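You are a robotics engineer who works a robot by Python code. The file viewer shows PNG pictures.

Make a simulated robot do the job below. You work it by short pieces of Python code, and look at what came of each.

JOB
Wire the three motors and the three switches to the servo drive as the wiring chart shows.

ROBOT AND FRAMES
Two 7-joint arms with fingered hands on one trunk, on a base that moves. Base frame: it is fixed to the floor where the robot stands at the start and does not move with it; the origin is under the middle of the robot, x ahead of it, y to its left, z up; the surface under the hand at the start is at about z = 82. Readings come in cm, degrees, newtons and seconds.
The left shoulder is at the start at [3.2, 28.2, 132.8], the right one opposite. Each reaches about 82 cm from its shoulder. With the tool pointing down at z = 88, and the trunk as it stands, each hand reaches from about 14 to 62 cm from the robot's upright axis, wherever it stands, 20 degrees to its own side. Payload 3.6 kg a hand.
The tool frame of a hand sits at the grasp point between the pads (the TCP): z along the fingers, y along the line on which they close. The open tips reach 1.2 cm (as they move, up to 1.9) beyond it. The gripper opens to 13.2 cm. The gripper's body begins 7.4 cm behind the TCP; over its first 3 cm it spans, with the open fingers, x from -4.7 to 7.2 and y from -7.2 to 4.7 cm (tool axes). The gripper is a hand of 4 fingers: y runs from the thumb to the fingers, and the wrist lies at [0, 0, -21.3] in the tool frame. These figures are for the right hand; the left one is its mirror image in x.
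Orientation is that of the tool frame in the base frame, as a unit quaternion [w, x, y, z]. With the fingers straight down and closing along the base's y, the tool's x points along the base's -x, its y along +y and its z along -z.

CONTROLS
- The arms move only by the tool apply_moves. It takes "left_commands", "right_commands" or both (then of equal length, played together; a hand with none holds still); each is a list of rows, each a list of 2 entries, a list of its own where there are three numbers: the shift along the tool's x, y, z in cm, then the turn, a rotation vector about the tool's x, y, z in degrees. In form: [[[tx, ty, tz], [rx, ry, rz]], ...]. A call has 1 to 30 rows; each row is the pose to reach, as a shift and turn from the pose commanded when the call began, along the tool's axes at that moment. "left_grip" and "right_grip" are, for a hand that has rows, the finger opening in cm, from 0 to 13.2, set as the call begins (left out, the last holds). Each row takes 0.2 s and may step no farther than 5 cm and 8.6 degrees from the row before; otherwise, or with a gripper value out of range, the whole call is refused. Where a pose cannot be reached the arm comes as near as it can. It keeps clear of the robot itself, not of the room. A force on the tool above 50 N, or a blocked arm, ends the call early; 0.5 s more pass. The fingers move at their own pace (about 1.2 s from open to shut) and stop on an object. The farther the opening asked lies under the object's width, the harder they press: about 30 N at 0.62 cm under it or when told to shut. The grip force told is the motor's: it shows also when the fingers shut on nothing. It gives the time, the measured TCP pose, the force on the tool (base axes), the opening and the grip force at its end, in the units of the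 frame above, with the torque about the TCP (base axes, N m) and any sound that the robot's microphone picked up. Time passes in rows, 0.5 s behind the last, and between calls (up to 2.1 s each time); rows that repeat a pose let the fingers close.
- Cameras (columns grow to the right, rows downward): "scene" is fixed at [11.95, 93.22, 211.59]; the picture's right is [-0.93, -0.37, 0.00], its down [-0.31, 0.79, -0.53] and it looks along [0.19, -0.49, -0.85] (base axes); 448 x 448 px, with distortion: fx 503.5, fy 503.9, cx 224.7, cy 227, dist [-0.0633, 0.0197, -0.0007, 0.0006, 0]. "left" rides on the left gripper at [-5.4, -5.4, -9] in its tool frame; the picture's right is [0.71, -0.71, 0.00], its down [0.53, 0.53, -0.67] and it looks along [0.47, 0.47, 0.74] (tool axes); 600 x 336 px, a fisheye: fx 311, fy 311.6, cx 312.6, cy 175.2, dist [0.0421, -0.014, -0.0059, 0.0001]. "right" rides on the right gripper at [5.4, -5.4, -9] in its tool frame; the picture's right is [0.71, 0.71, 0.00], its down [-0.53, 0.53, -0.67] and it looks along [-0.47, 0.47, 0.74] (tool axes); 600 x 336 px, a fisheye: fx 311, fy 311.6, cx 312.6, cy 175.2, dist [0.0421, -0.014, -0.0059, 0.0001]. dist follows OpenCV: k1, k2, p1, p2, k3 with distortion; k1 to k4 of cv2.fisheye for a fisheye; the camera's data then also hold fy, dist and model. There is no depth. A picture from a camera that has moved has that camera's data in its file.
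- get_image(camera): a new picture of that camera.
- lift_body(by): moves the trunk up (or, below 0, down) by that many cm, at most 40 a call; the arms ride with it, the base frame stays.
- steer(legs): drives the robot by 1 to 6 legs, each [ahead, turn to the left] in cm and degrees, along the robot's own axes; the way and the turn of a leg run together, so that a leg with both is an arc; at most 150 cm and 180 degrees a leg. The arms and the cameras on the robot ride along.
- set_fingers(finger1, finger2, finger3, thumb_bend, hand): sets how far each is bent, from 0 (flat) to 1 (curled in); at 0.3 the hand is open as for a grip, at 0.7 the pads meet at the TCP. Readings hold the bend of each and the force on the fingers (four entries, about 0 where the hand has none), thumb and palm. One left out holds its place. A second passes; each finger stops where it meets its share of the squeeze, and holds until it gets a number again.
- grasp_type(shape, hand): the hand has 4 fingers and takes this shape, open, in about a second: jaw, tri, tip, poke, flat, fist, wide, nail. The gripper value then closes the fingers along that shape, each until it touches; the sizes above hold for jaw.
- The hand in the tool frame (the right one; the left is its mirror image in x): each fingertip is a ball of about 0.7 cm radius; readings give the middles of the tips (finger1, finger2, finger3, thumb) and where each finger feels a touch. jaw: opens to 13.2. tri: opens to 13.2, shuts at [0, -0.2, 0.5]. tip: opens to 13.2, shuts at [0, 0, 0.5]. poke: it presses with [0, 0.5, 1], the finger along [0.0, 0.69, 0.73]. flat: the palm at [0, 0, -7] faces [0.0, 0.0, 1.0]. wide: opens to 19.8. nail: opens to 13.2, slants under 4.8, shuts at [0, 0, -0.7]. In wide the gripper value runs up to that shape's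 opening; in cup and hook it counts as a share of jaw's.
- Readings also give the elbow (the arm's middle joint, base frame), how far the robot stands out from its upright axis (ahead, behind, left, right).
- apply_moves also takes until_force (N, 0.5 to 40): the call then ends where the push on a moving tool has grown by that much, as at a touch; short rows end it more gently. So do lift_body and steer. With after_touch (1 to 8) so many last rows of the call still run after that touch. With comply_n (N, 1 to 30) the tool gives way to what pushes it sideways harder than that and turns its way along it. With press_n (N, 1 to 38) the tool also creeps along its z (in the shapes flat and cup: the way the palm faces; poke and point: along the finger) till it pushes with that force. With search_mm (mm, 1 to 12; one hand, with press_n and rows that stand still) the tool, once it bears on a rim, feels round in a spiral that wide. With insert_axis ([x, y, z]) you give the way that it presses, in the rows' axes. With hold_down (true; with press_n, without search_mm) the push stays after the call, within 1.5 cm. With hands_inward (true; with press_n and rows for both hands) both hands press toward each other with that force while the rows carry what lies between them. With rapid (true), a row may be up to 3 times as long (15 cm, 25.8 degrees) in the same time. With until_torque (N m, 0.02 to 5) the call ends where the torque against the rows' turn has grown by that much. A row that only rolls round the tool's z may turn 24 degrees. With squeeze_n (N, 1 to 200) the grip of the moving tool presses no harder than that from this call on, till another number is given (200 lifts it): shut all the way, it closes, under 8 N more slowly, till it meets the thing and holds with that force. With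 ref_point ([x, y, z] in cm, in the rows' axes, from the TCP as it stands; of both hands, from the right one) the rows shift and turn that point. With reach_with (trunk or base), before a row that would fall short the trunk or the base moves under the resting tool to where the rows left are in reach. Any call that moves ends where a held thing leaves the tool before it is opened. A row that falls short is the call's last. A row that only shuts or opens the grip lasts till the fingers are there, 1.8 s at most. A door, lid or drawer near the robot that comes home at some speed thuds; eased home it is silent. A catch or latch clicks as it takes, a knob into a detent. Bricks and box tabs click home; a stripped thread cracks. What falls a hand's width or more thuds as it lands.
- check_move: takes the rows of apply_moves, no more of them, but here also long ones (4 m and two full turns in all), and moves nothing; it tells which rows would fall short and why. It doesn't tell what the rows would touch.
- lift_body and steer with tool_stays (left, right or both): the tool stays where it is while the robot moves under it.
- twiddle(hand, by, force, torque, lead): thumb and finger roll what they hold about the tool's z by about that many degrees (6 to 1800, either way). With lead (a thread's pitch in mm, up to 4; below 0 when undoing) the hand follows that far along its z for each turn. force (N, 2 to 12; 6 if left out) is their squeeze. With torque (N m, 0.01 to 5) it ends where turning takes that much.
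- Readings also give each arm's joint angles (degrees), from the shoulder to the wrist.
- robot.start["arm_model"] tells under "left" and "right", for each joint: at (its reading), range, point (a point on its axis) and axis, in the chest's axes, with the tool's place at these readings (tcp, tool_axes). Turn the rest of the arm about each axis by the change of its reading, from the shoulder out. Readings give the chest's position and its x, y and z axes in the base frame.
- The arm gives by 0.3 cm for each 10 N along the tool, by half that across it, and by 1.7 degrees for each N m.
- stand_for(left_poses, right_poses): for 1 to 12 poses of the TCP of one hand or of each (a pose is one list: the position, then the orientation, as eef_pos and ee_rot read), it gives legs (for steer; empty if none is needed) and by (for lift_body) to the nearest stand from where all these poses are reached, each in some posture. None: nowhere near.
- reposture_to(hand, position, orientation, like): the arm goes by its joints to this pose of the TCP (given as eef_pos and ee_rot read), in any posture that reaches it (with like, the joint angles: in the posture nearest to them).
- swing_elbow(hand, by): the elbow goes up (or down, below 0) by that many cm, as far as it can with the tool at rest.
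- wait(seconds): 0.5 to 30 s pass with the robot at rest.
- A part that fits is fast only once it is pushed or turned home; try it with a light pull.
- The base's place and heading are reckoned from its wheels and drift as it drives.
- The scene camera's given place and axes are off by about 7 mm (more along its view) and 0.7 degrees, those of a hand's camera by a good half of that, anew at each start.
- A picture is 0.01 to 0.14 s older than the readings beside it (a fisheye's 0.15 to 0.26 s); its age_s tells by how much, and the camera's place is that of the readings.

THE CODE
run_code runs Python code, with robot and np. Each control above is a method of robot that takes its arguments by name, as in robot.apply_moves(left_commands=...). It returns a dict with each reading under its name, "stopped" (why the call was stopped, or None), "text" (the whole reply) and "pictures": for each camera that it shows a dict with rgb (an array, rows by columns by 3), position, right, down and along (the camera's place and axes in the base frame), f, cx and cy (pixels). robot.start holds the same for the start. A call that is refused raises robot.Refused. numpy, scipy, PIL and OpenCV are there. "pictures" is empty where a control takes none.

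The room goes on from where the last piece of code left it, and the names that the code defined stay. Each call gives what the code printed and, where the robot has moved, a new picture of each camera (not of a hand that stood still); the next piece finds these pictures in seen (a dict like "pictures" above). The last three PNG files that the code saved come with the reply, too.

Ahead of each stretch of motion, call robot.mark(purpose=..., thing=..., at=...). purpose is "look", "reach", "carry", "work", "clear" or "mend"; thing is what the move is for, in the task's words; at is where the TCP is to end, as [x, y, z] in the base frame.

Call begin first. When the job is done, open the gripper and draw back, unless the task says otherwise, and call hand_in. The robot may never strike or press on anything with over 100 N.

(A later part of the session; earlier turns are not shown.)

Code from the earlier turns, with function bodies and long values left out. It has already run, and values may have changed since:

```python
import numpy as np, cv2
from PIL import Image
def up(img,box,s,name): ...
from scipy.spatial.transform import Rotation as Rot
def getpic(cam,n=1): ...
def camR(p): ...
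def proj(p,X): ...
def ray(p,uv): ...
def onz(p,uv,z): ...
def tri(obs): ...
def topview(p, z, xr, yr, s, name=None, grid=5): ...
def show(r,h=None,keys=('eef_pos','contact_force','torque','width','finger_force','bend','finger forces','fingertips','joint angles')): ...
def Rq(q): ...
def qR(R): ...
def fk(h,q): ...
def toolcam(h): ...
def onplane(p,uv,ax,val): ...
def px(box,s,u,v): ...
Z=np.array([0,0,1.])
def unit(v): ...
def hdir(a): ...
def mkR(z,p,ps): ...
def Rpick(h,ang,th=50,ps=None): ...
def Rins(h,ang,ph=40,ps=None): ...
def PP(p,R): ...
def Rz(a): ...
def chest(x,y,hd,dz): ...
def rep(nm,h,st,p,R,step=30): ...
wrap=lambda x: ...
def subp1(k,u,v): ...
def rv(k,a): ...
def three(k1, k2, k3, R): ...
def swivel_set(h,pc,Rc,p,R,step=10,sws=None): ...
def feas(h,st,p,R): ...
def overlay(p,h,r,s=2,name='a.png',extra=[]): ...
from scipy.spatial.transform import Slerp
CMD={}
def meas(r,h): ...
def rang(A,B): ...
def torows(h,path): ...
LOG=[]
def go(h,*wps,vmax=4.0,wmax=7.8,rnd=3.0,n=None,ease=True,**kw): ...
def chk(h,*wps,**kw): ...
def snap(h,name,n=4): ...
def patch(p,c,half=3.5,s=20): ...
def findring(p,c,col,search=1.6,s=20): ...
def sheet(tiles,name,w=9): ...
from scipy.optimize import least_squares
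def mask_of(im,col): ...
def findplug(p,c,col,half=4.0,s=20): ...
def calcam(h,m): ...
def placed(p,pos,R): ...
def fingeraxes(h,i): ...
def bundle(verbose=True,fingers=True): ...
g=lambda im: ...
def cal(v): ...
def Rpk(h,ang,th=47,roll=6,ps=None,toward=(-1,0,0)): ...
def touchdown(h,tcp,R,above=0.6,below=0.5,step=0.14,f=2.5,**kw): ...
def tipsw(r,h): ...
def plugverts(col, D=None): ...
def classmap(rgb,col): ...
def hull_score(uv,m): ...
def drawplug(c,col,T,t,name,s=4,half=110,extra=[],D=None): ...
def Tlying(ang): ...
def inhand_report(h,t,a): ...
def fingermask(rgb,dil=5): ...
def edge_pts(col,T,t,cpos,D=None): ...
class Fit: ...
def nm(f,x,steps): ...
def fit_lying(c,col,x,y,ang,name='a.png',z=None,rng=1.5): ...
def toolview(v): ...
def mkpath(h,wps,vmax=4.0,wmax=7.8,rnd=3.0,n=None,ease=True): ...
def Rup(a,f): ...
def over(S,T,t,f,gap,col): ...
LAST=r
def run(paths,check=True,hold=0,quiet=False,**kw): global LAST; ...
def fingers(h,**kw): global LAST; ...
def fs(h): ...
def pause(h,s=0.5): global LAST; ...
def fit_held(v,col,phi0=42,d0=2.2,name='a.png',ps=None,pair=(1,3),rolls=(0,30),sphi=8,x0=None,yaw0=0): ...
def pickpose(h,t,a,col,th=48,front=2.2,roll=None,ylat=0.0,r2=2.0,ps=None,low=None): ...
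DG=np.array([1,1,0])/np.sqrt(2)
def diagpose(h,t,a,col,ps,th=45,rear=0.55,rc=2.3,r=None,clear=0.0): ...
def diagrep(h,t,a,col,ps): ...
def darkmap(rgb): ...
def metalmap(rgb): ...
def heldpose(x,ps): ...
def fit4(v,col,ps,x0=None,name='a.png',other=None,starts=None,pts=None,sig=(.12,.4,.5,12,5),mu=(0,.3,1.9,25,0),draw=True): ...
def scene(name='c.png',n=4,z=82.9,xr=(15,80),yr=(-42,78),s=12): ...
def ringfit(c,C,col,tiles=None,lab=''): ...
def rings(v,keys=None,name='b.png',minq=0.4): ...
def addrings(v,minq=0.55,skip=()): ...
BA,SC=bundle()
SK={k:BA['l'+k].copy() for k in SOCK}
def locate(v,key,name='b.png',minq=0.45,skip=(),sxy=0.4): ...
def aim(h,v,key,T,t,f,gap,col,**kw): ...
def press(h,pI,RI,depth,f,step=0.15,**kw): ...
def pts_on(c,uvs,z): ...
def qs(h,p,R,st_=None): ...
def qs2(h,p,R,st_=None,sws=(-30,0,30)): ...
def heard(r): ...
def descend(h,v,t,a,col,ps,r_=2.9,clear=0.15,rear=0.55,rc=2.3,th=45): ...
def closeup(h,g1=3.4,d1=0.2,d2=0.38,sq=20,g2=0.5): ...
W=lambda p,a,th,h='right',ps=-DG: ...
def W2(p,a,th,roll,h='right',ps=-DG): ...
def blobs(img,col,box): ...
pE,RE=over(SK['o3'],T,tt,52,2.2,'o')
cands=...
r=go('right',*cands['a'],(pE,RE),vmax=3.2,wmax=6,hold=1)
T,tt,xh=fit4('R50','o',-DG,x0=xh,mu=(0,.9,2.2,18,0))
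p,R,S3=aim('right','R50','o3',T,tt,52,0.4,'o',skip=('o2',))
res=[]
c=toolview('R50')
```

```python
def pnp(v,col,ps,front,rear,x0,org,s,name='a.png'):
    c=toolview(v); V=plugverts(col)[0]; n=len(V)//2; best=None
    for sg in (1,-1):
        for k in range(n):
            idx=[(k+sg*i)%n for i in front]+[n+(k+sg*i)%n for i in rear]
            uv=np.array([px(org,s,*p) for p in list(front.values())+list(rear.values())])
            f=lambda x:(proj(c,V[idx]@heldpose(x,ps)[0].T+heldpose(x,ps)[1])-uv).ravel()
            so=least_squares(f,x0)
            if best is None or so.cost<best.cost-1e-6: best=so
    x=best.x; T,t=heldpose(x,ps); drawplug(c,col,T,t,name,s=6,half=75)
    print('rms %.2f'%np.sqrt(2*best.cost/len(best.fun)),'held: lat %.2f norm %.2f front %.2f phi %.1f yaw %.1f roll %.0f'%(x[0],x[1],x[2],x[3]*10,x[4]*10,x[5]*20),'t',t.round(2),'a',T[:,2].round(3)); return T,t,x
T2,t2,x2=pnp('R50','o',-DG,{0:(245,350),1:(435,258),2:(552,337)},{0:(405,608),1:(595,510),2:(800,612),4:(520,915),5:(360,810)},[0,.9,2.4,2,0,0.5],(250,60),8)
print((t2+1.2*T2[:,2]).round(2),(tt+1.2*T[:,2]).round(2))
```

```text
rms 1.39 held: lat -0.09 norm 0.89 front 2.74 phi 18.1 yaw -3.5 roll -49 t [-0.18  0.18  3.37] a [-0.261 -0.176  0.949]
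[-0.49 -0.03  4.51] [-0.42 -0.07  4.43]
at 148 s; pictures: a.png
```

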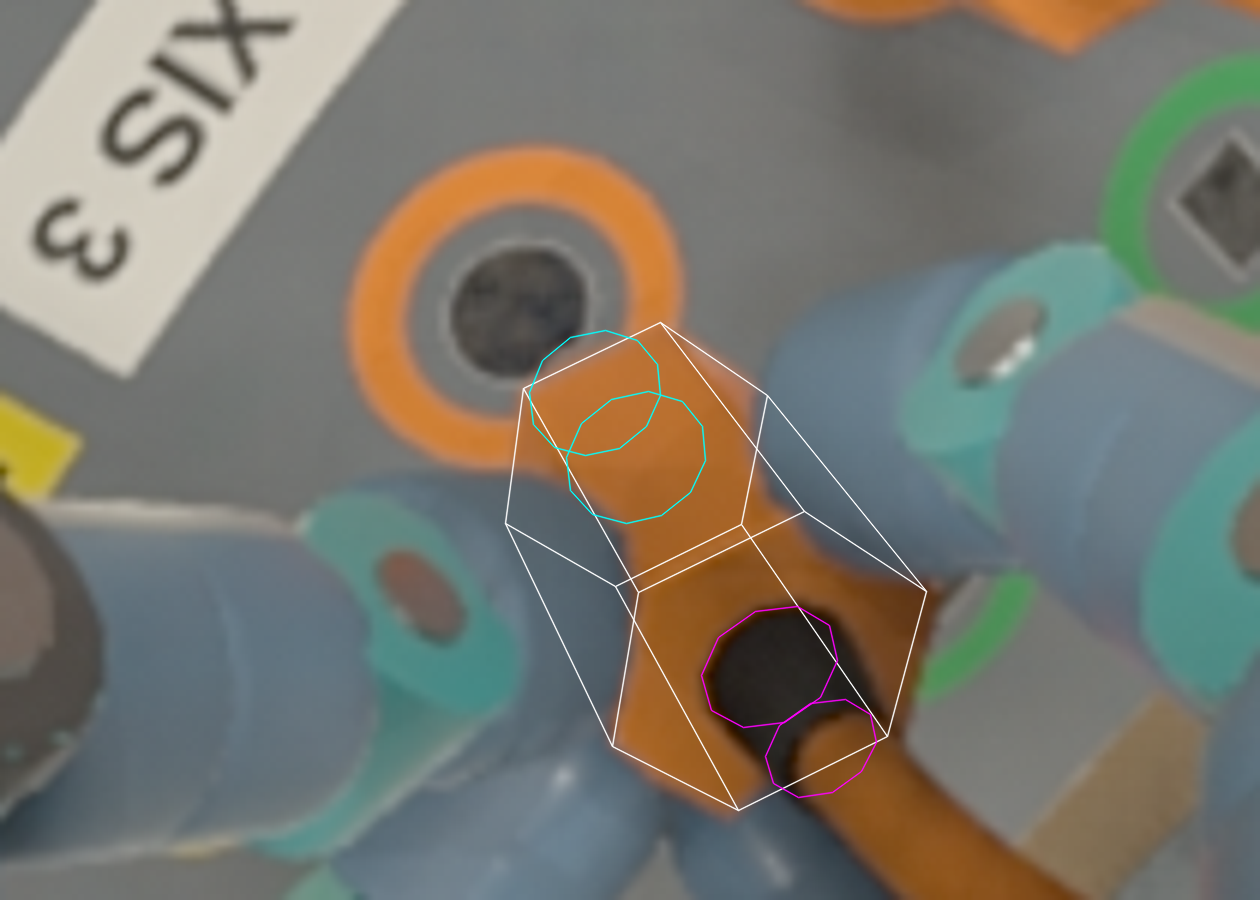

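```python
tm=(tt+t2)/2
pI,RI=over(S3,T,tm,52,0.45,'o')
robot.mark(purpose='work',thing='orange plug into AXIS 3',at=(pI-[0,0,1.7]).round(1).tolist())
r=go('right',(pI,RI),vmax=1.0,wmax=3)
r=press('right',pI,RI,1.6,6,step=0.2); fs('right'); heard(r)
snap('right','R51'); T,tt,xh=fit4('R51','o',-DG,x0=xh,mu=(0,.9,2.3,18,0))
p,R,S3b=aim('right','R51','o3',T,tt,52,0.4,'o',skip=('o2',))
```

```text
right at [57.11 16.74 93.55] err [ 0.01 -0.04 -0.1 ] ang 0.28 F [-1.1, 0.5, -0.8] elbow [48.34, -15.09, 125.25] q [94.2, 25.0, -99.8, 77.7, 87.6, -51.0, 99.0]
right at [57.12 16.78 92.78] err [0.02 0.   0.73] ang 0.27 F [-0.3, -0.2, 2.4] elbow [48.95, -14.9, 124.65] q [93.4, 24.7, -99.9, 77.4, 86.6, -50.3, 99.4]
t 151.1 bend [0.61, 0.67, 0.73, 0.67] ff [20.0, 17.8, 0.0, 0.1, 18.2, 0.0] tips [[2.08, -0.01, 0.63], [0.05, 1.43, 0.3], [-0.55, 0.05, -0.05], [-0.03, -0.74, 0.22]] touch [[1.85, -0.04, 0.54], [0.14, 1.13, 0.37], None, [0.15, -0.41, 0.27]] F [-0.3, -0.2, 2.4]
held: lat 0.05 norm 0.96 front 2.82 phi 25.9 yaw 13.6 roll 181 score 166 t [ 0.27 -0.74  3.39] a [-0.134 -0.466  0.874]
B off [ 0.11 -0.18  0.  ] r 1.293 0.897 q 0.54
g3 off [ 0.06 -0.21  0.  ] r 1.614 1.077 q 0.48
g2 off [ 0.04 -0.26  0.  ] r 1.609 1.093 q 0.63
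g1 off [ 0.03 -0.3   0.  ] r 1.610 1.101 q 0.53
shift [ 0.16 -0.24 -0.13] cost 1.2
tip - socket [-1.18  0.74 -0.42] tilt 18.3 [-16.1   8.2]
at 151 s; pictures: scene, right, a.png, b.png
```

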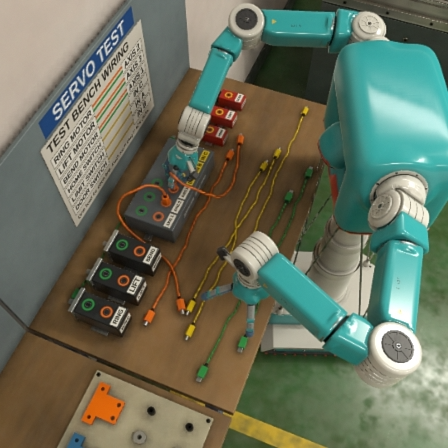

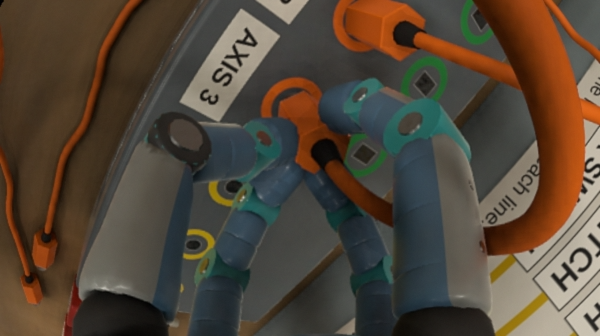

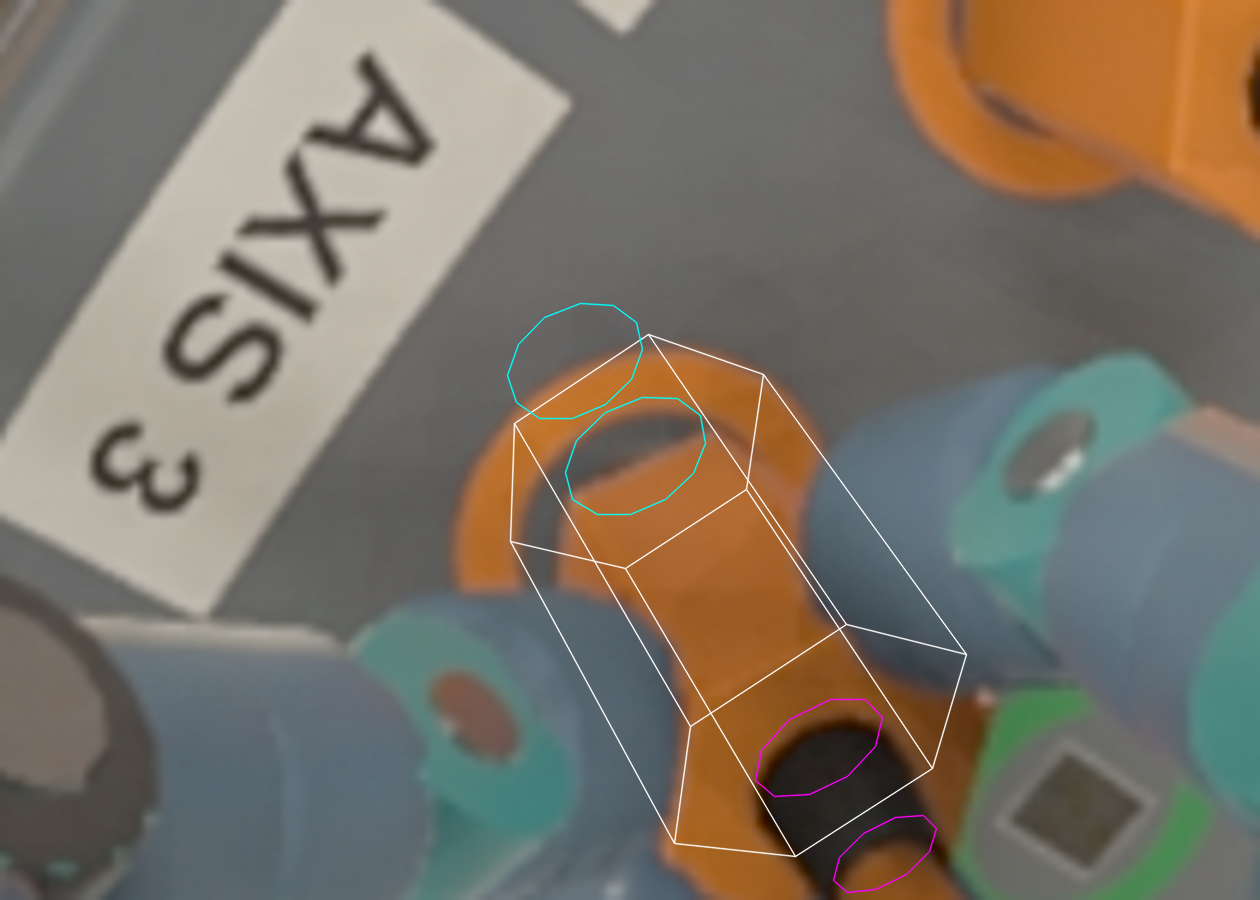

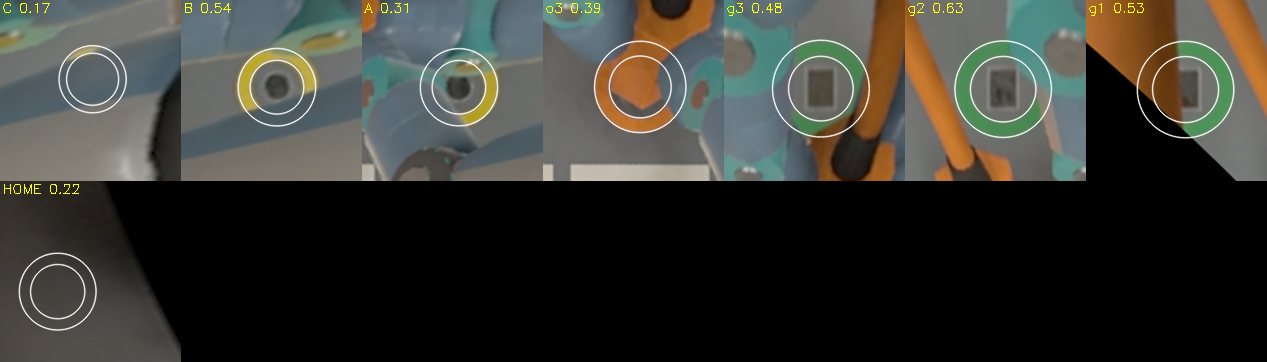

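```python
p,R=CMD['right']; p=np.array([pI[0],pI[1],p[2]])
r=press('right',p,RI,2.2,20,step=0.2); fs('right'); heard(r)
```

```text
right at [57.24 17.   92.74] err [0.14 0.22 2.16] ang 0.89 F [-1.1, -1.8, 6.3] elbow [48.66, -15.25, 124.26] q [92.7, 24.9, -99.3, 77.0, 86.2, -49.9, 98.4]
t 153.4 bend [0.61, 0.67, 0.73, 0.67] ff [21.2, 17.7, 0.0, 0.0, 20.4, 0.0] tips [[2.08, -0.01, 0.63], [0.07, 1.31, 0.26], [-0.55, 0.05, -0.05], [-0.03, -0.74, 0.22]] touch [[1.82, -0.01, 0.48], [0.23, 1.08, 0.41], None, [0.04, -0.43, 0.3]] F [-1.1, -1.8, 6.3]
at 153 s; pictures: scene
```

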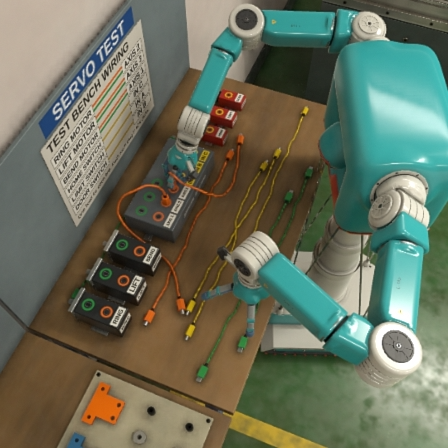

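```python
print(r['stopped']); print([l for l in r['text'].split('\n') if 'torque' in l or 'touch' in l or 'stop' in l])
snap('right','R52'); c=toolview('R52'); c1=toolview('R51'); c0=toolview('R50')
box=(245,60,385,200)
ims=[Image.fromarray(np.uint8(g(x['rgbf'] if False else x['rgb']))).crop(box).resize((700,700),Image.LANCZOS) for x in (c1,c)]
o=Image.new('RGB',(1400,700)); o.paste(ims[0],(0,0)); o.paste(ims[1],(700,0)); o.save('a.png')
S=getpic('scene',4); up(g(S['rgb']),(150,150,210,215),14,'c.png')
```

```text
stopped in row 9 (right hand): the force on the tool changed by as much as was asked; the commanded pose now lies on the row's line, as far along as the tool got
['left_torque: [0.03, 0.02, -0.01]', 'right_torque: [0.04, -0.04, -0.01]', 'right_touch: [[1.82, -0.01, 0.48], [0.23, 1.08, 0.41], -, [0.04, -0.43, 0.3]]', "stopped in row 9 (right hand): the force on the tool changed by as much as was asked; the commanded pose now lies on the row's line, as far along as the tool got"]
at 153 s; pictures: a.png, c.png
```

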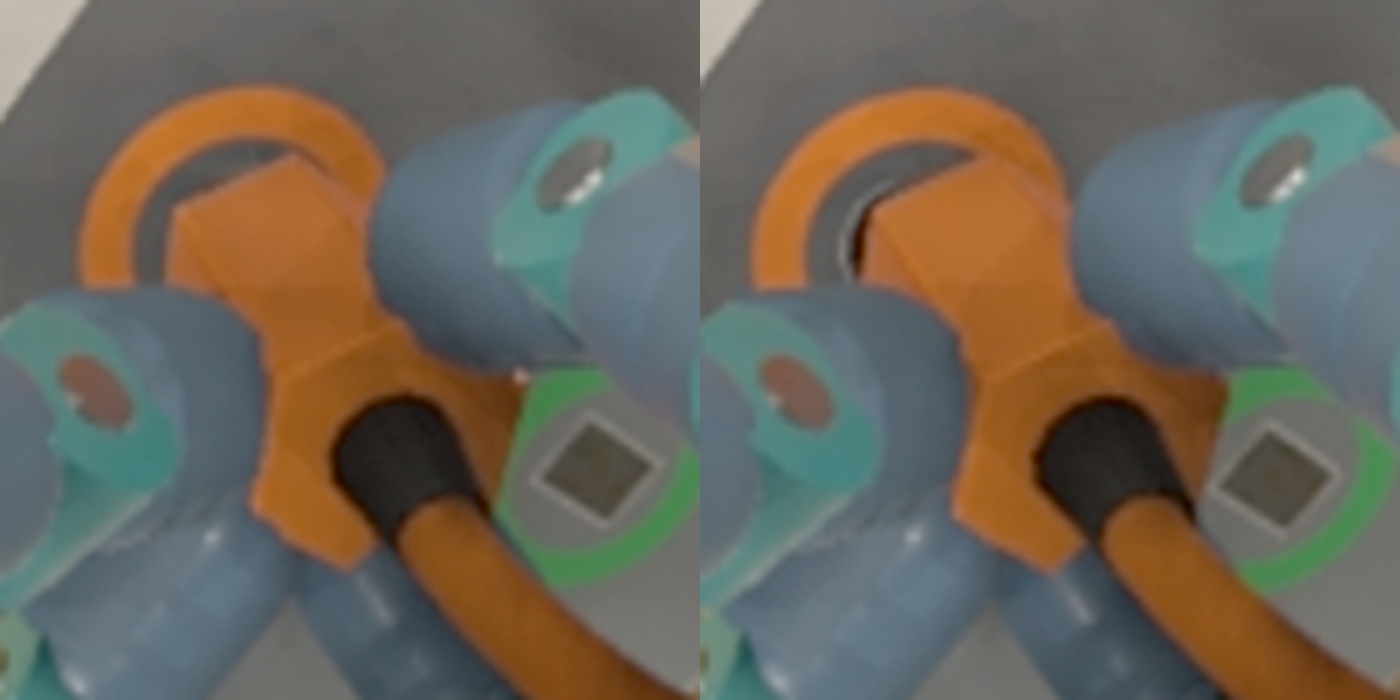

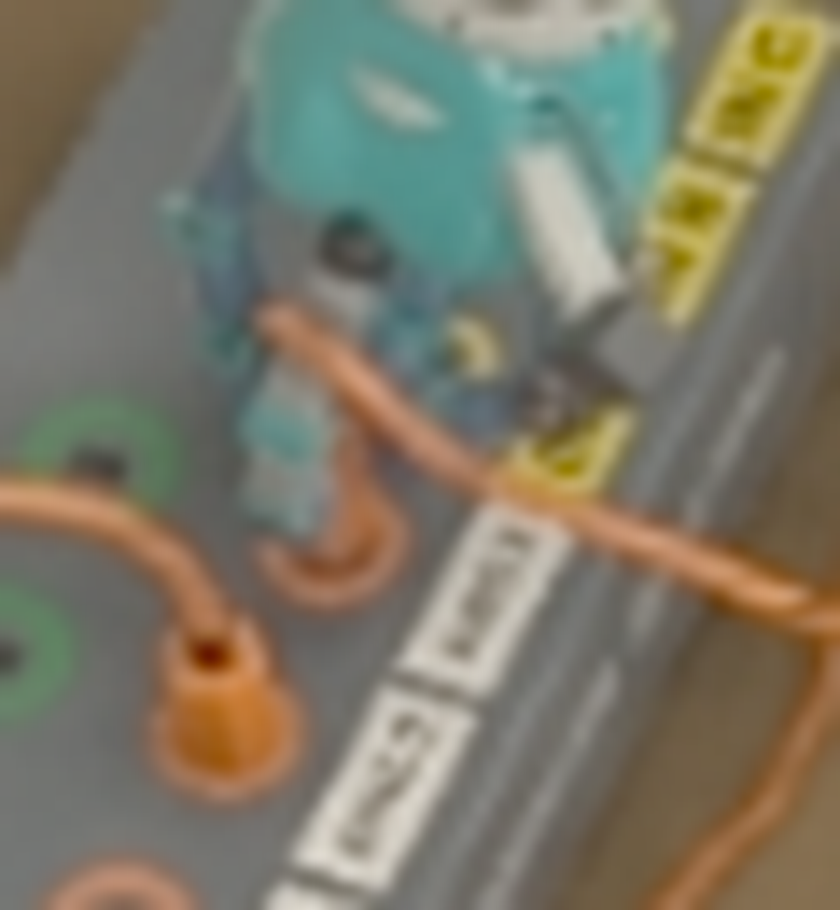

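```python
T2,t2,x2=pnp('R50','o',-DG,{0:(245,350),1:(435,258)},{0:(405,608),2:(802,610),4:(520,917),5:(358,812)},[0,.9,2.4,2,0,0.5],(250,60),8)
print((t2+1.2*T2[:,2]).round(2))
for v in ('R50','R51','R52'):
    p,R,S_=aim('right',v,'o3',T2,t2,52,0.4,'o',skip=('o2',),minq=0.3)
```

```text
rms 0.66 held: lat 0.09 norm 0.83 front 2.45 phi 18.1 yaw -5.7 roll -46 t [-0.09  0.13  3.08] a [-0.289 -0.148  0.946]
[-0.44 -0.05  4.21]
B off [ 0.03 -0.19  0.  ] r 1.314 0.922 q 0.44
o3 off [ 0.09 -0.23  0.  ] r 1.522 1.022 q 0.79
g2 off [ 0.05 -0.29  0.  ] r 1.600 1.100 q 0.79
g1 off [ 0.05 -0.34  0.  ] r 1.605 1.100 q 0.48
shift [ 0.17 -0.25 -0.17] cost 1.8
tip - socket [-0.06  0.09  2.31] tilt 3.3 [ 3.3 -0.3]
B off [ 0.11 -0.18  0.  ] r 1.293 0.897 q 0.54
A off [ 0.11 -0.21  0.  ] r 1.289 0.895 q 0.31
o3 off [ 0.12 -0.23  0.  ] r 1.525 1.032 q 0.39
g3 off [ 0.06 -0.21  0.  ] r 1.614 1.077 q 0.48
g2 off [ 0.04 -0.26  0.  ] r 1.609 1.093 q 0.63
g1 off [ 0.03 -0.3   0.  ] r 1.610 1.101 q 0.53
shift [ 0.18 -0.25 -0.13] cost 1.4
tip - socket [-0.04  0.05 -0.12] tilt 2.5 [ 2.3 -1. ]
B off [ 0.02 -0.1   0.  ] r 1.306 0.911 q 0.50
A off [ 0.01 -0.12  0.  ] r 1.291 0.898 q 0.36
o3 off [ 0.02 -0.12  0.  ] r 1.516 1.025 q 0.38
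g3 off [-0.01 -0.11  0.  ] r 1.624 1.086 q 0.38
g2 off [-0.02 -0.14  0.  ] r 1.614 1.102 q 0.60
g1 off [-0.03 -0.17  0.  ] r 1.616 1.104 q 0.56
HOME off [0.21 0.47 0.  ] r 1.377 0.957 q 0.30
shift [ 0.06 -0.14 -0.09] cost 1.4
tip - socket [ 0.2   0.21 -0.19] tilt 2.4 [ 2.4 -0.4]
at 153 s; pictures: a.png, b.png
```

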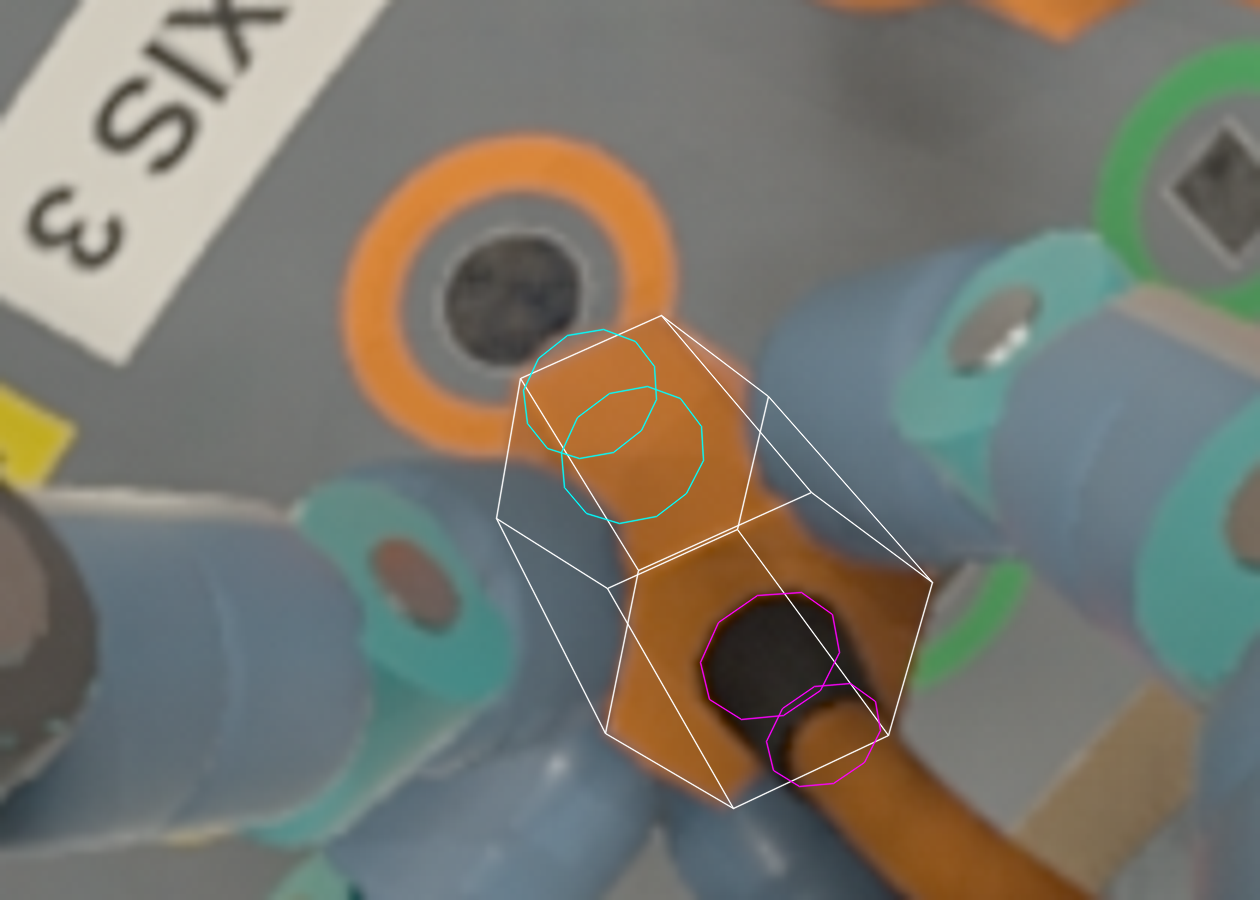

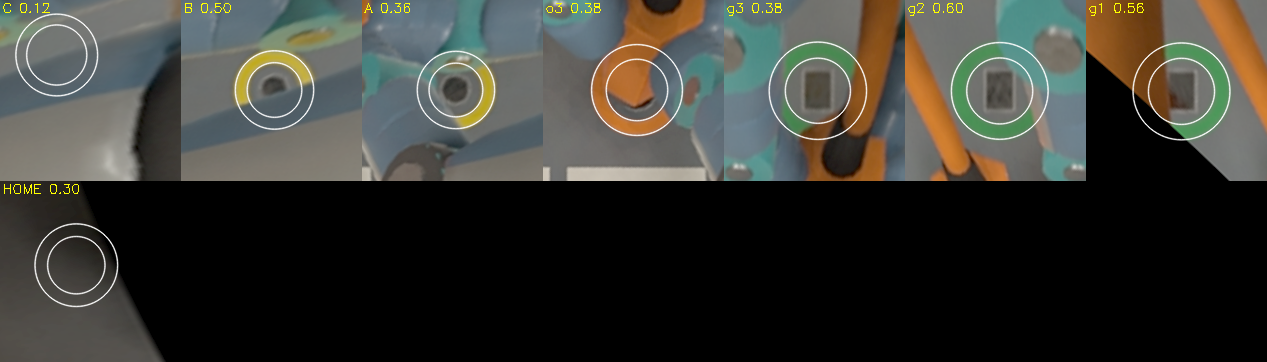

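```python
def seat(h,force=22,mm=4,n=2):
    p,R=CMD[h]; ax=(R.T@-Z).tolist(); global LAST
    r=robot.apply_moves(**{h+'_commands':[[[0,0,0],[0,0,0]]]*n},press_n=force,search_mm=mm,insert_axis=ax); LAST=r; LOG.append(r['text'])
    CMD[h]=meas(r,h); print(CMD[h][0].round(2),'moved',(CMD[h][0]-p).round(2),'stopped',r['stopped']); fs(h); heard(r)
    for ln in r['text'].split('\n'):
        if ln.split(':')[0] not in r and not ln.startswith(('robot x','trunk','chest','stands','left joints','right joints')): print('>>',ln)
    return r
Sx=SK['o3']+[0.17,-0.25,-0.12]
pI,RI=over(Sx+[0.03,-0.05,0],T2,t2,52,0.1,'o')
print(CMD['right'][0],pI)
r=go('right',(pI+[0,0,0.1],RI),vmax=0.5,wmax=2,n=2,ease=False)
r=seat('right')
```

```text
[57.24 17.   92.74] [57.26024751 16.68096879 93.02676668]
right at [57.36 16.6  92.98] err [ 0.1  -0.08 -0.15] ang 0.19 F [0.7, 0.3, 0.1] elbow [48.49, -15.17, 124.51] q [92.9, 25.0, -98.8, 77.0, 86.8, -51.6, 105.0]
[57.29 16.53 91.68] moved [-0.   -0.13 -1.4 ] stopped stopped in row 2 (right hand): it sank and bears again, or is held from two sides; the commanded pose is now the measured one
t 159.9 bend [0.61, 0.67, 0.73, 0.67] ff [22.7, 17.0, 0.0, 0.1, 20.7, 0.0] tips [[2.24, -0.01, 0.66], [0.07, 1.31, 0.26], [-0.55, 0.05, -0.05], [-0.03, -0.74, 0.22]] touch [[1.74, 0.01, 0.56], [0.23, 0.94, 0.53], None, [0.18, -0.35, 0.32]] F [-1.4, -0.5, 3.9]
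HEARD heard: snap
at 160 s; pictures: scene, right
```

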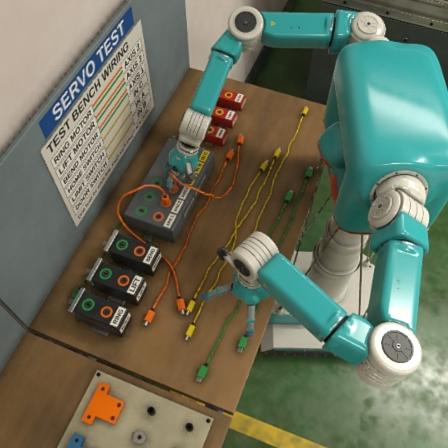

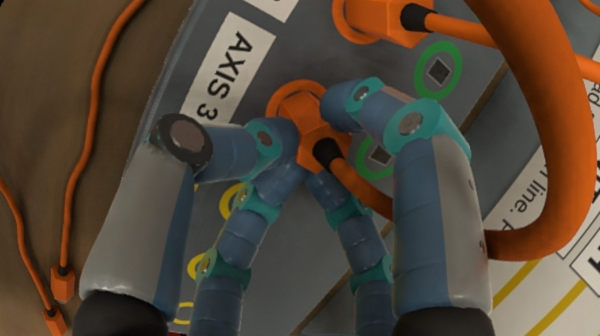

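```python
def tug(h,d=0.6):
    p,R=CMD[h]; r=run({h:[(p+[0,0,d*0.6],R),(p+[0,0,d],R)]},quiet=True); pm,_=meas(r,h)
    print('tug: rose %.2f'%(pm[2]-p[2]),'F',r[h+'_contact_force'],'ff',r[h+'_finger forces']); heard(r); return p,R
def letgo(h,p,R,grip=5.0,rise=3.6):
    r=run({h:[(p+[0,0,0.15],R)]*2},**{h+'_grip':grip},quiet=True)
    return r
p,R=tug('right')
robot.mark(purpose='clear',thing='orange plug in AXIS 3',at=[58,8,106])
r=letgo('right',p,R)
r=go('right',(p+[0,0,4],R),(p+[0.5,-2.5,13],R),vmax=3); fs('right'); heard(r)
snap('right','R53'); c=scene('c.png')
```

```text
tug: rose 0.07 F [-1.9, -1.0, -7.1] ff [19.1, 15.4, 0.0, 0.0, 15.6, 0.0]
right at [ 58.1   14.16 104.49] err [ 0.31  0.13 -0.19] ang 0.09 F [0.0, -0.3, -2.0] elbow [48.79, -19.74, 130.73] q [100.3, 35.9, -91.7, 86.3, 91.9, -60.0, 102.9]
t 163.4 bend [0.55, 0.55, 0.55, 0.55] ff [0.0, 0.1, 0.1, 0.0, 0.0, 0.0] tips [[3.13, -0.03, 0.51], [-0.01, 3.13, 0.55], [-3.17, -0.03, 0.41], [-0.09, -3.17, 0.64]] touch None F [0.0, -0.3, -2.0]
at 164 s; pictures: scene, right, c.png
```

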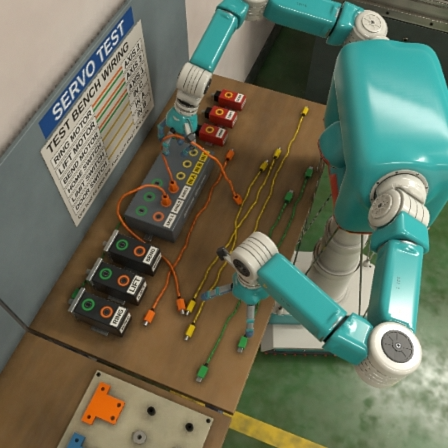

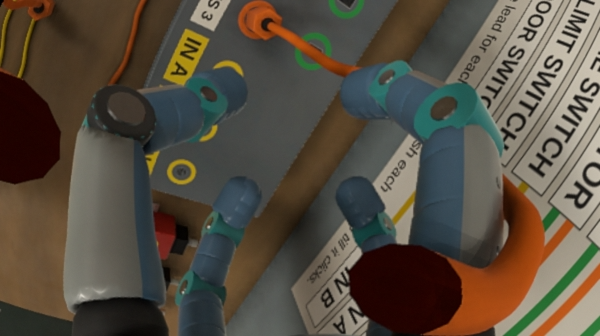

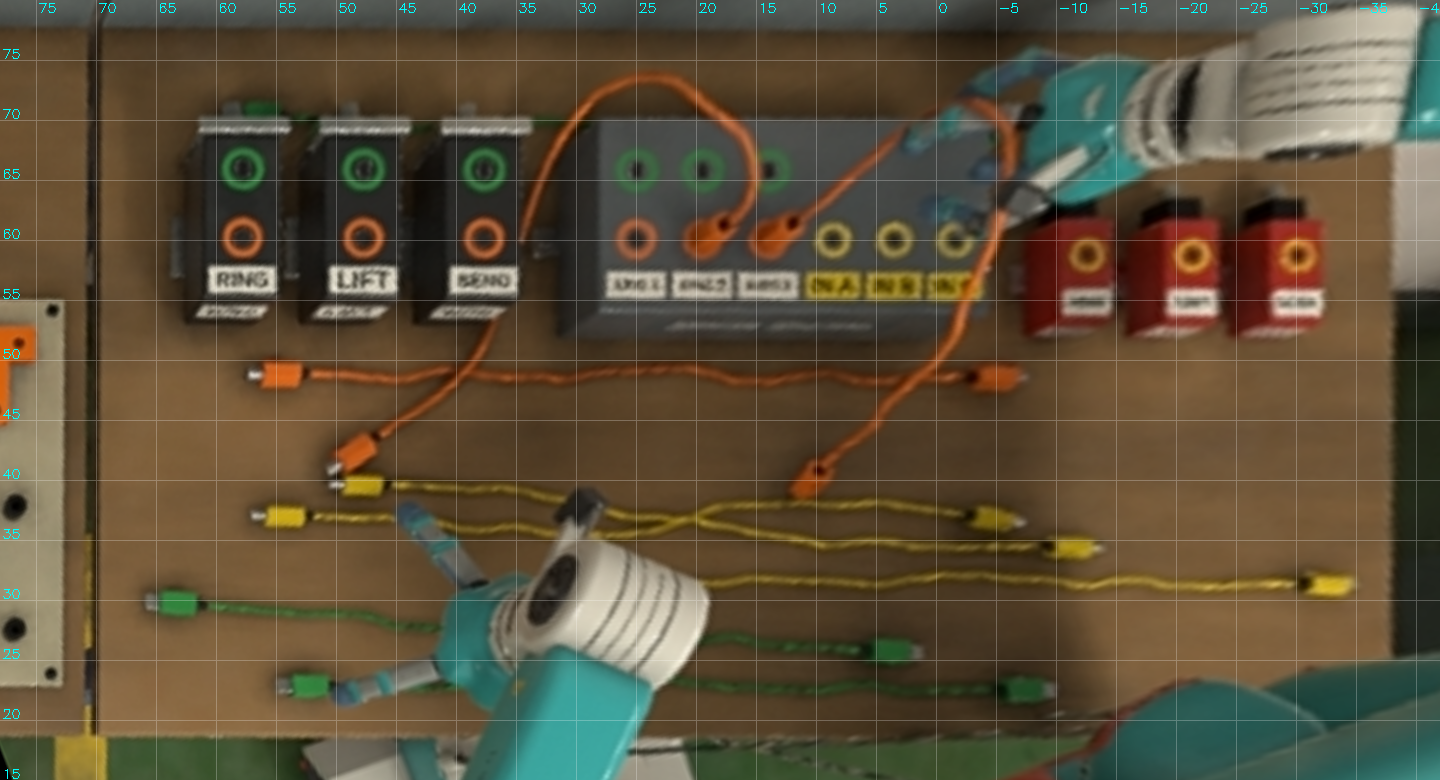

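```python
def tri(*obs):
    A=np.zeros((3,3)); b=np.zeros(3)
    for c,uv in obs:
        d=unit(ray(c,uv)); M=np.eye(3)-np.outer(d,d); A+=M; b+=M@c['position']
    X=np.linalg.solve(A,b); return X,[np.linalg.norm(proj(c,X)-uv).round(1) for c,uv in obs]
cr=cal('R53'); print(tri((cr,(38,5)),(SC,(238.5,199.5))))
snap('left','L53'); cl=cal('L53'); up(g(cl['rgb']),(0,0,600,336),2,'a.png')
up(g(c['rgb']),(140,90,270,230),8,'b.png')
```

```text
(array([39.37402984, 11.08138208, 83.91765044]), [np.float64(1.2), np.float64(0.4)])
at 164 s; pictures: a.png, b.png
```

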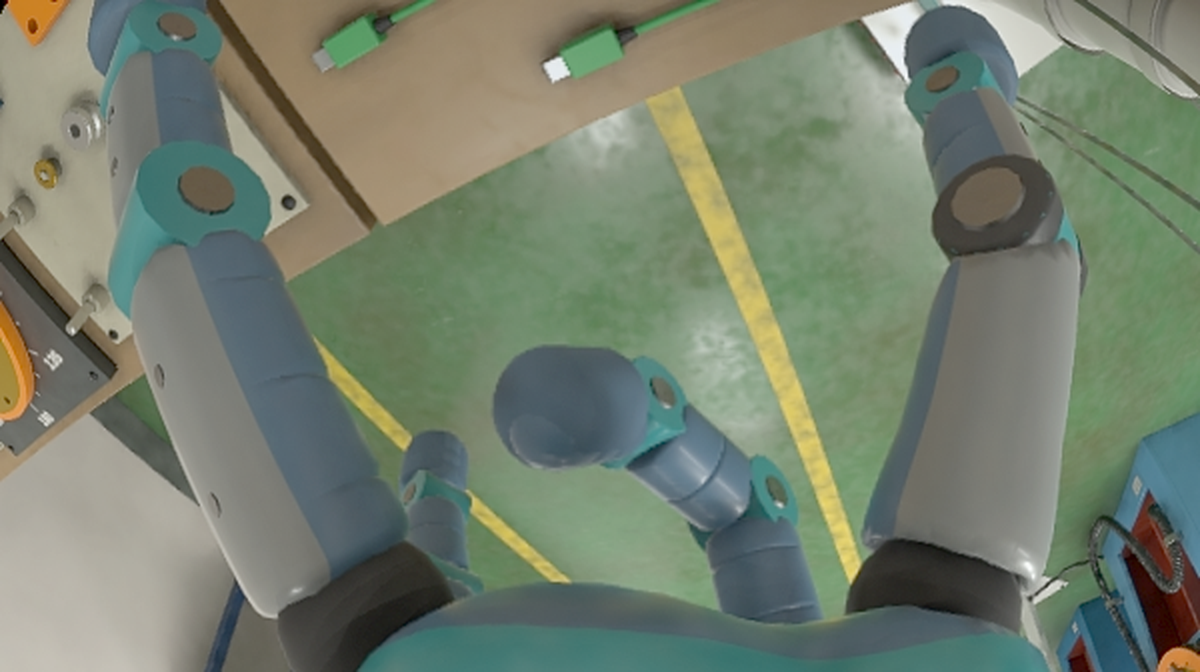

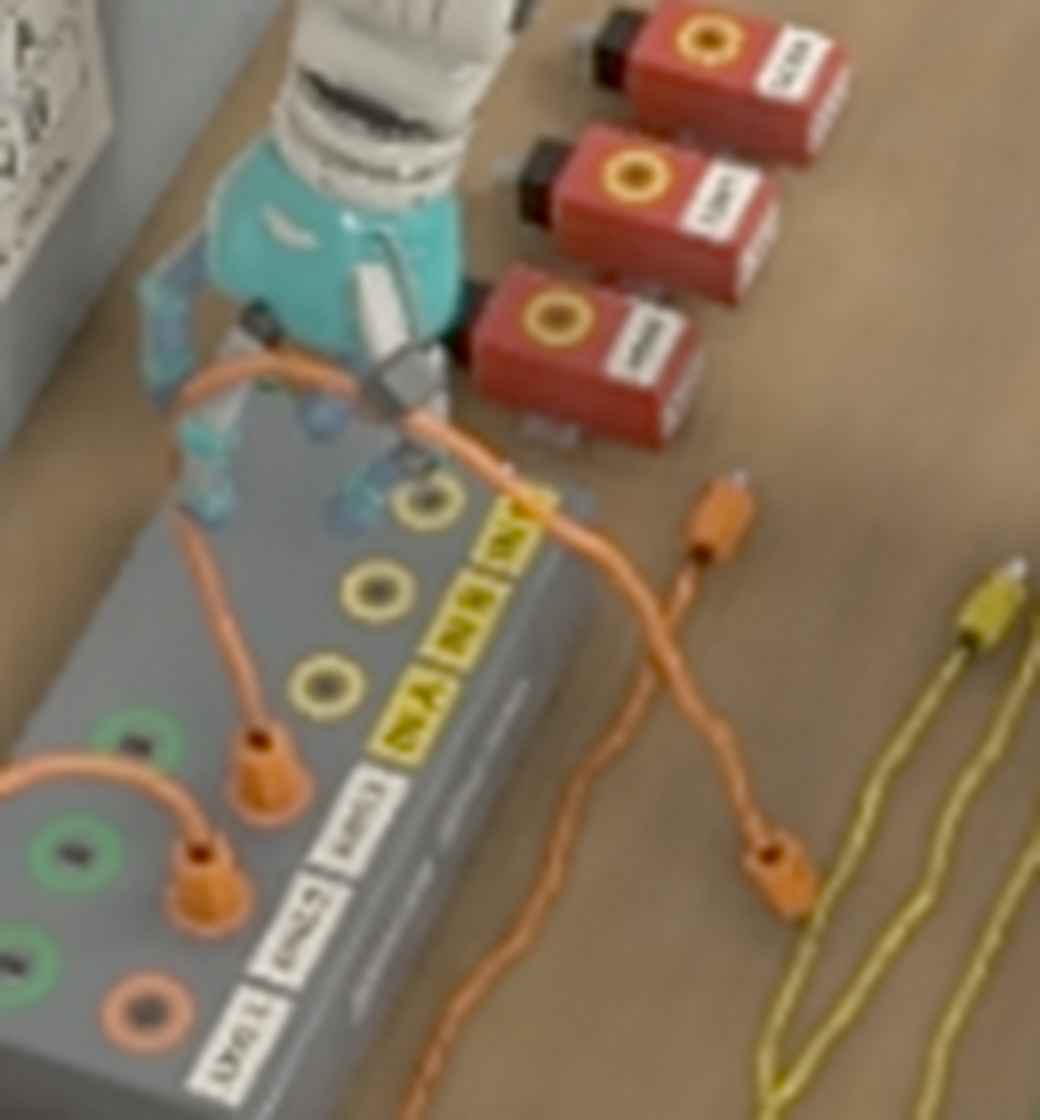

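```python
p,R=CMD['right']
robot.mark(purpose='mend',thing='orange cord caught on a finger',at=[50,6,103])
r=go('right',(np.array([54,10,107.]),Rz(45)@R),(np.array([50,6,104.]),Rz(70)@R),vmax=2.5,wmax=7); fs('right'); heard(r)
snap('right','R54',1); c=scene('c.png',n=1); up(g(c['rgb']),(140,70,280,230),7,'b.png')
```

```text
right at [ 50.07   5.92 103.85] err [ 0.07 -0.08 -0.15] ang 0.14 F [-1.0, -0.3, 0.3] elbow [49.81, -28.85, 127.21] q [89.6, 50.8, -81.3, 100.8, 109.6, -65.5, 24.4]
t 166.8 bend [0.55, 0.55, 0.55, 0.55] ff [0.0, 0.0, 0.1, 0.0, 0.0, 0.0] tips [[3.18, -0.01, 0.47], [-0.01, 3.13, 0.55], [-3.17, -0.03, 0.41], [-0.09, -3.17, 0.64]] touch None F [-1.0, -0.3, 0.3]
at 167 s; pictures: scene, right, c.png, b.png
```

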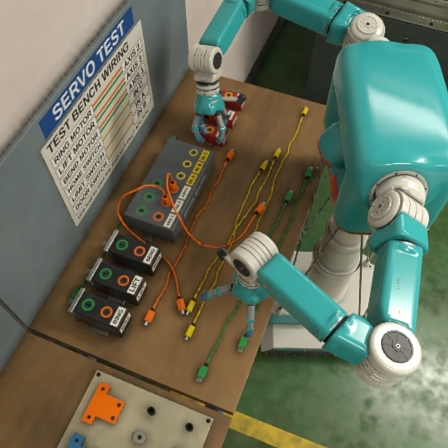

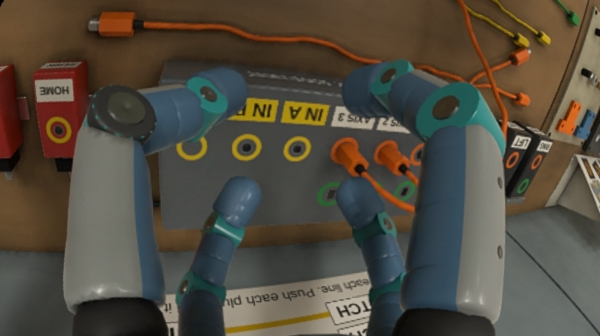

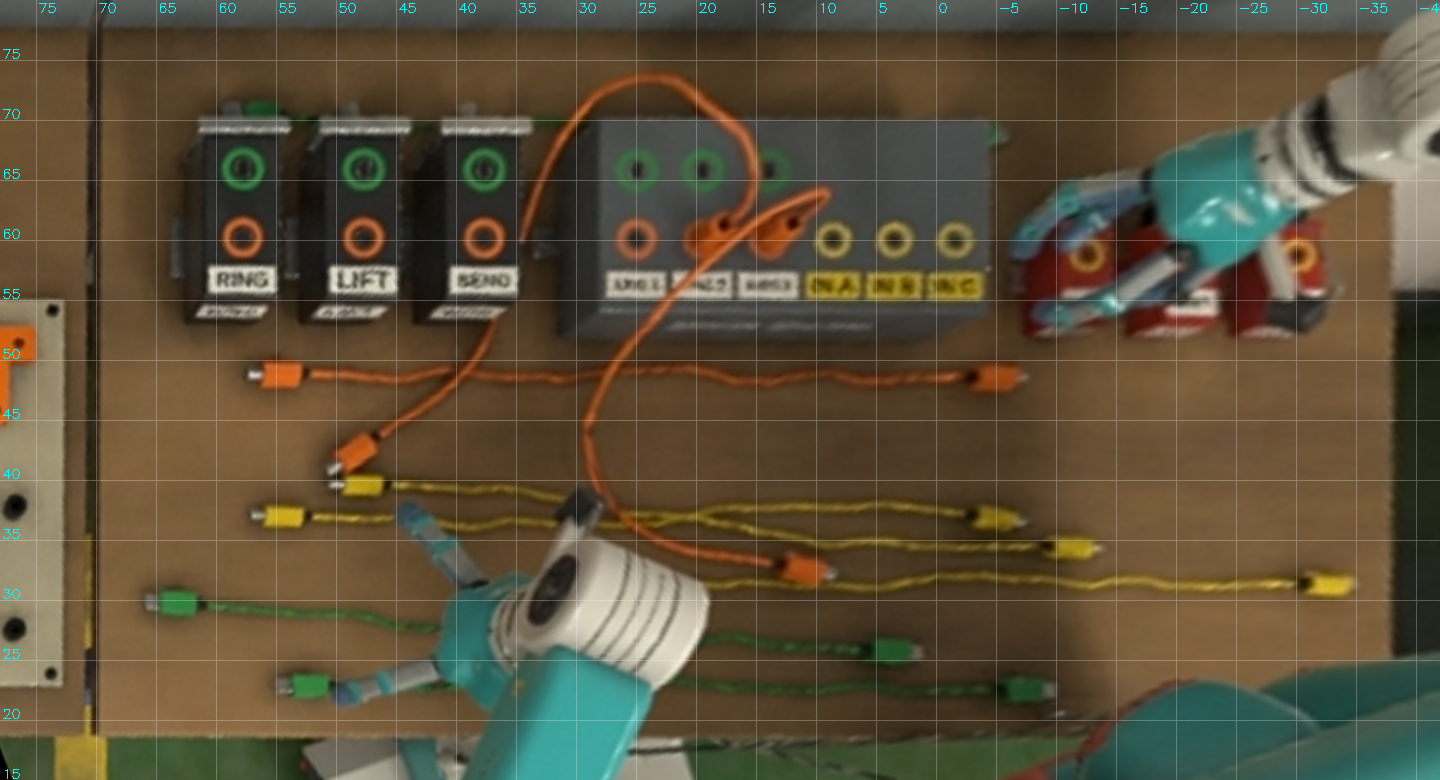

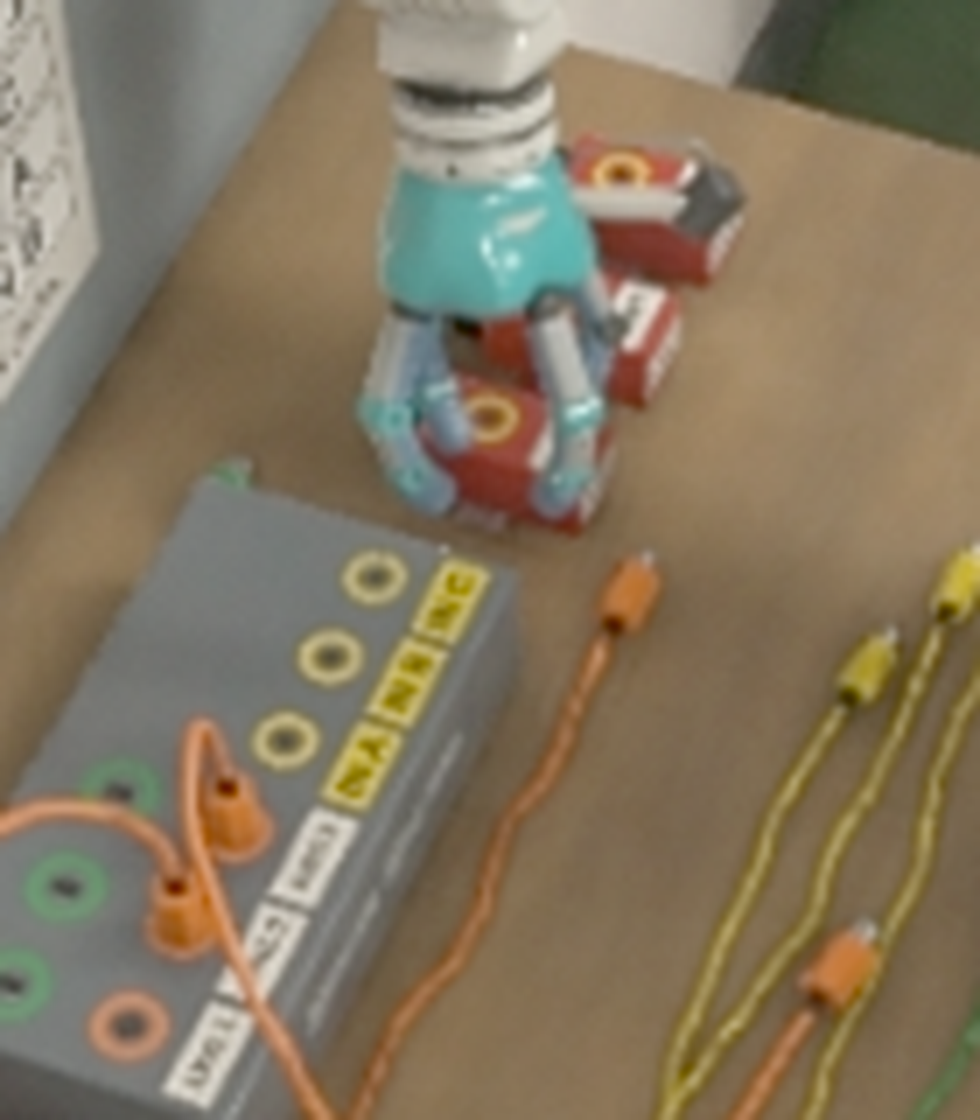

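```python
tG=np.array([68.75,-3.2,82.75])+1.5*hdir(93)   # treated as a plug pointing +y: the grip is on its front part
tcp,Rd=diagpose('right',tG,93,'g',DG,r=2.75,clear=0.15)
print(tcp,qs2('right',tcp,Rd))
hov=tcp-7*Rd[:,2]+[0,0,1.5]
robot.mark(purpose='reach',thing='green lead behind the drive',at=tcp.round(1).tolist())
Rm=Slerp([0,1],Rot.from_matrix([CMD['right'][1],Rd]))(0.7).as_matrix()
r=go('right',(np.array([64,-6,99.]),Rm),(hov,Rd),right_grip=4.2,hold=1)
snap('right','R55'); c=cal('R55')
t,a=fit_lying(c,'g',68.75,-3.2,-90,'a.png')
up(g(c['rgb']),(0,0,600,336),2,'b.png')
```

```text
[68.76543779 -3.49457049 84.63855339] d56 -30:[43, 37, -35, 55, 96, -64, -28] 0:[55, 45, -67, 55, 126, -51, -34] 30:[69, 47, -101, 55, 164, -43, -50]!
right at [69.18 -8.48 91.  ] err [ 0.16 -0.04 -0.09] ang 0.25 F [0.4, 0.4, 0.1] elbow [46.28, -37.94, 114.86] q [55.9, 57.9, -66.0, 65.8, 128.7, -53.8, -31.1]
plug centre [68.97 -3.  ] ang -92.4 score 167
at 169 s; pictures: scene, right, a.png, b.png
```

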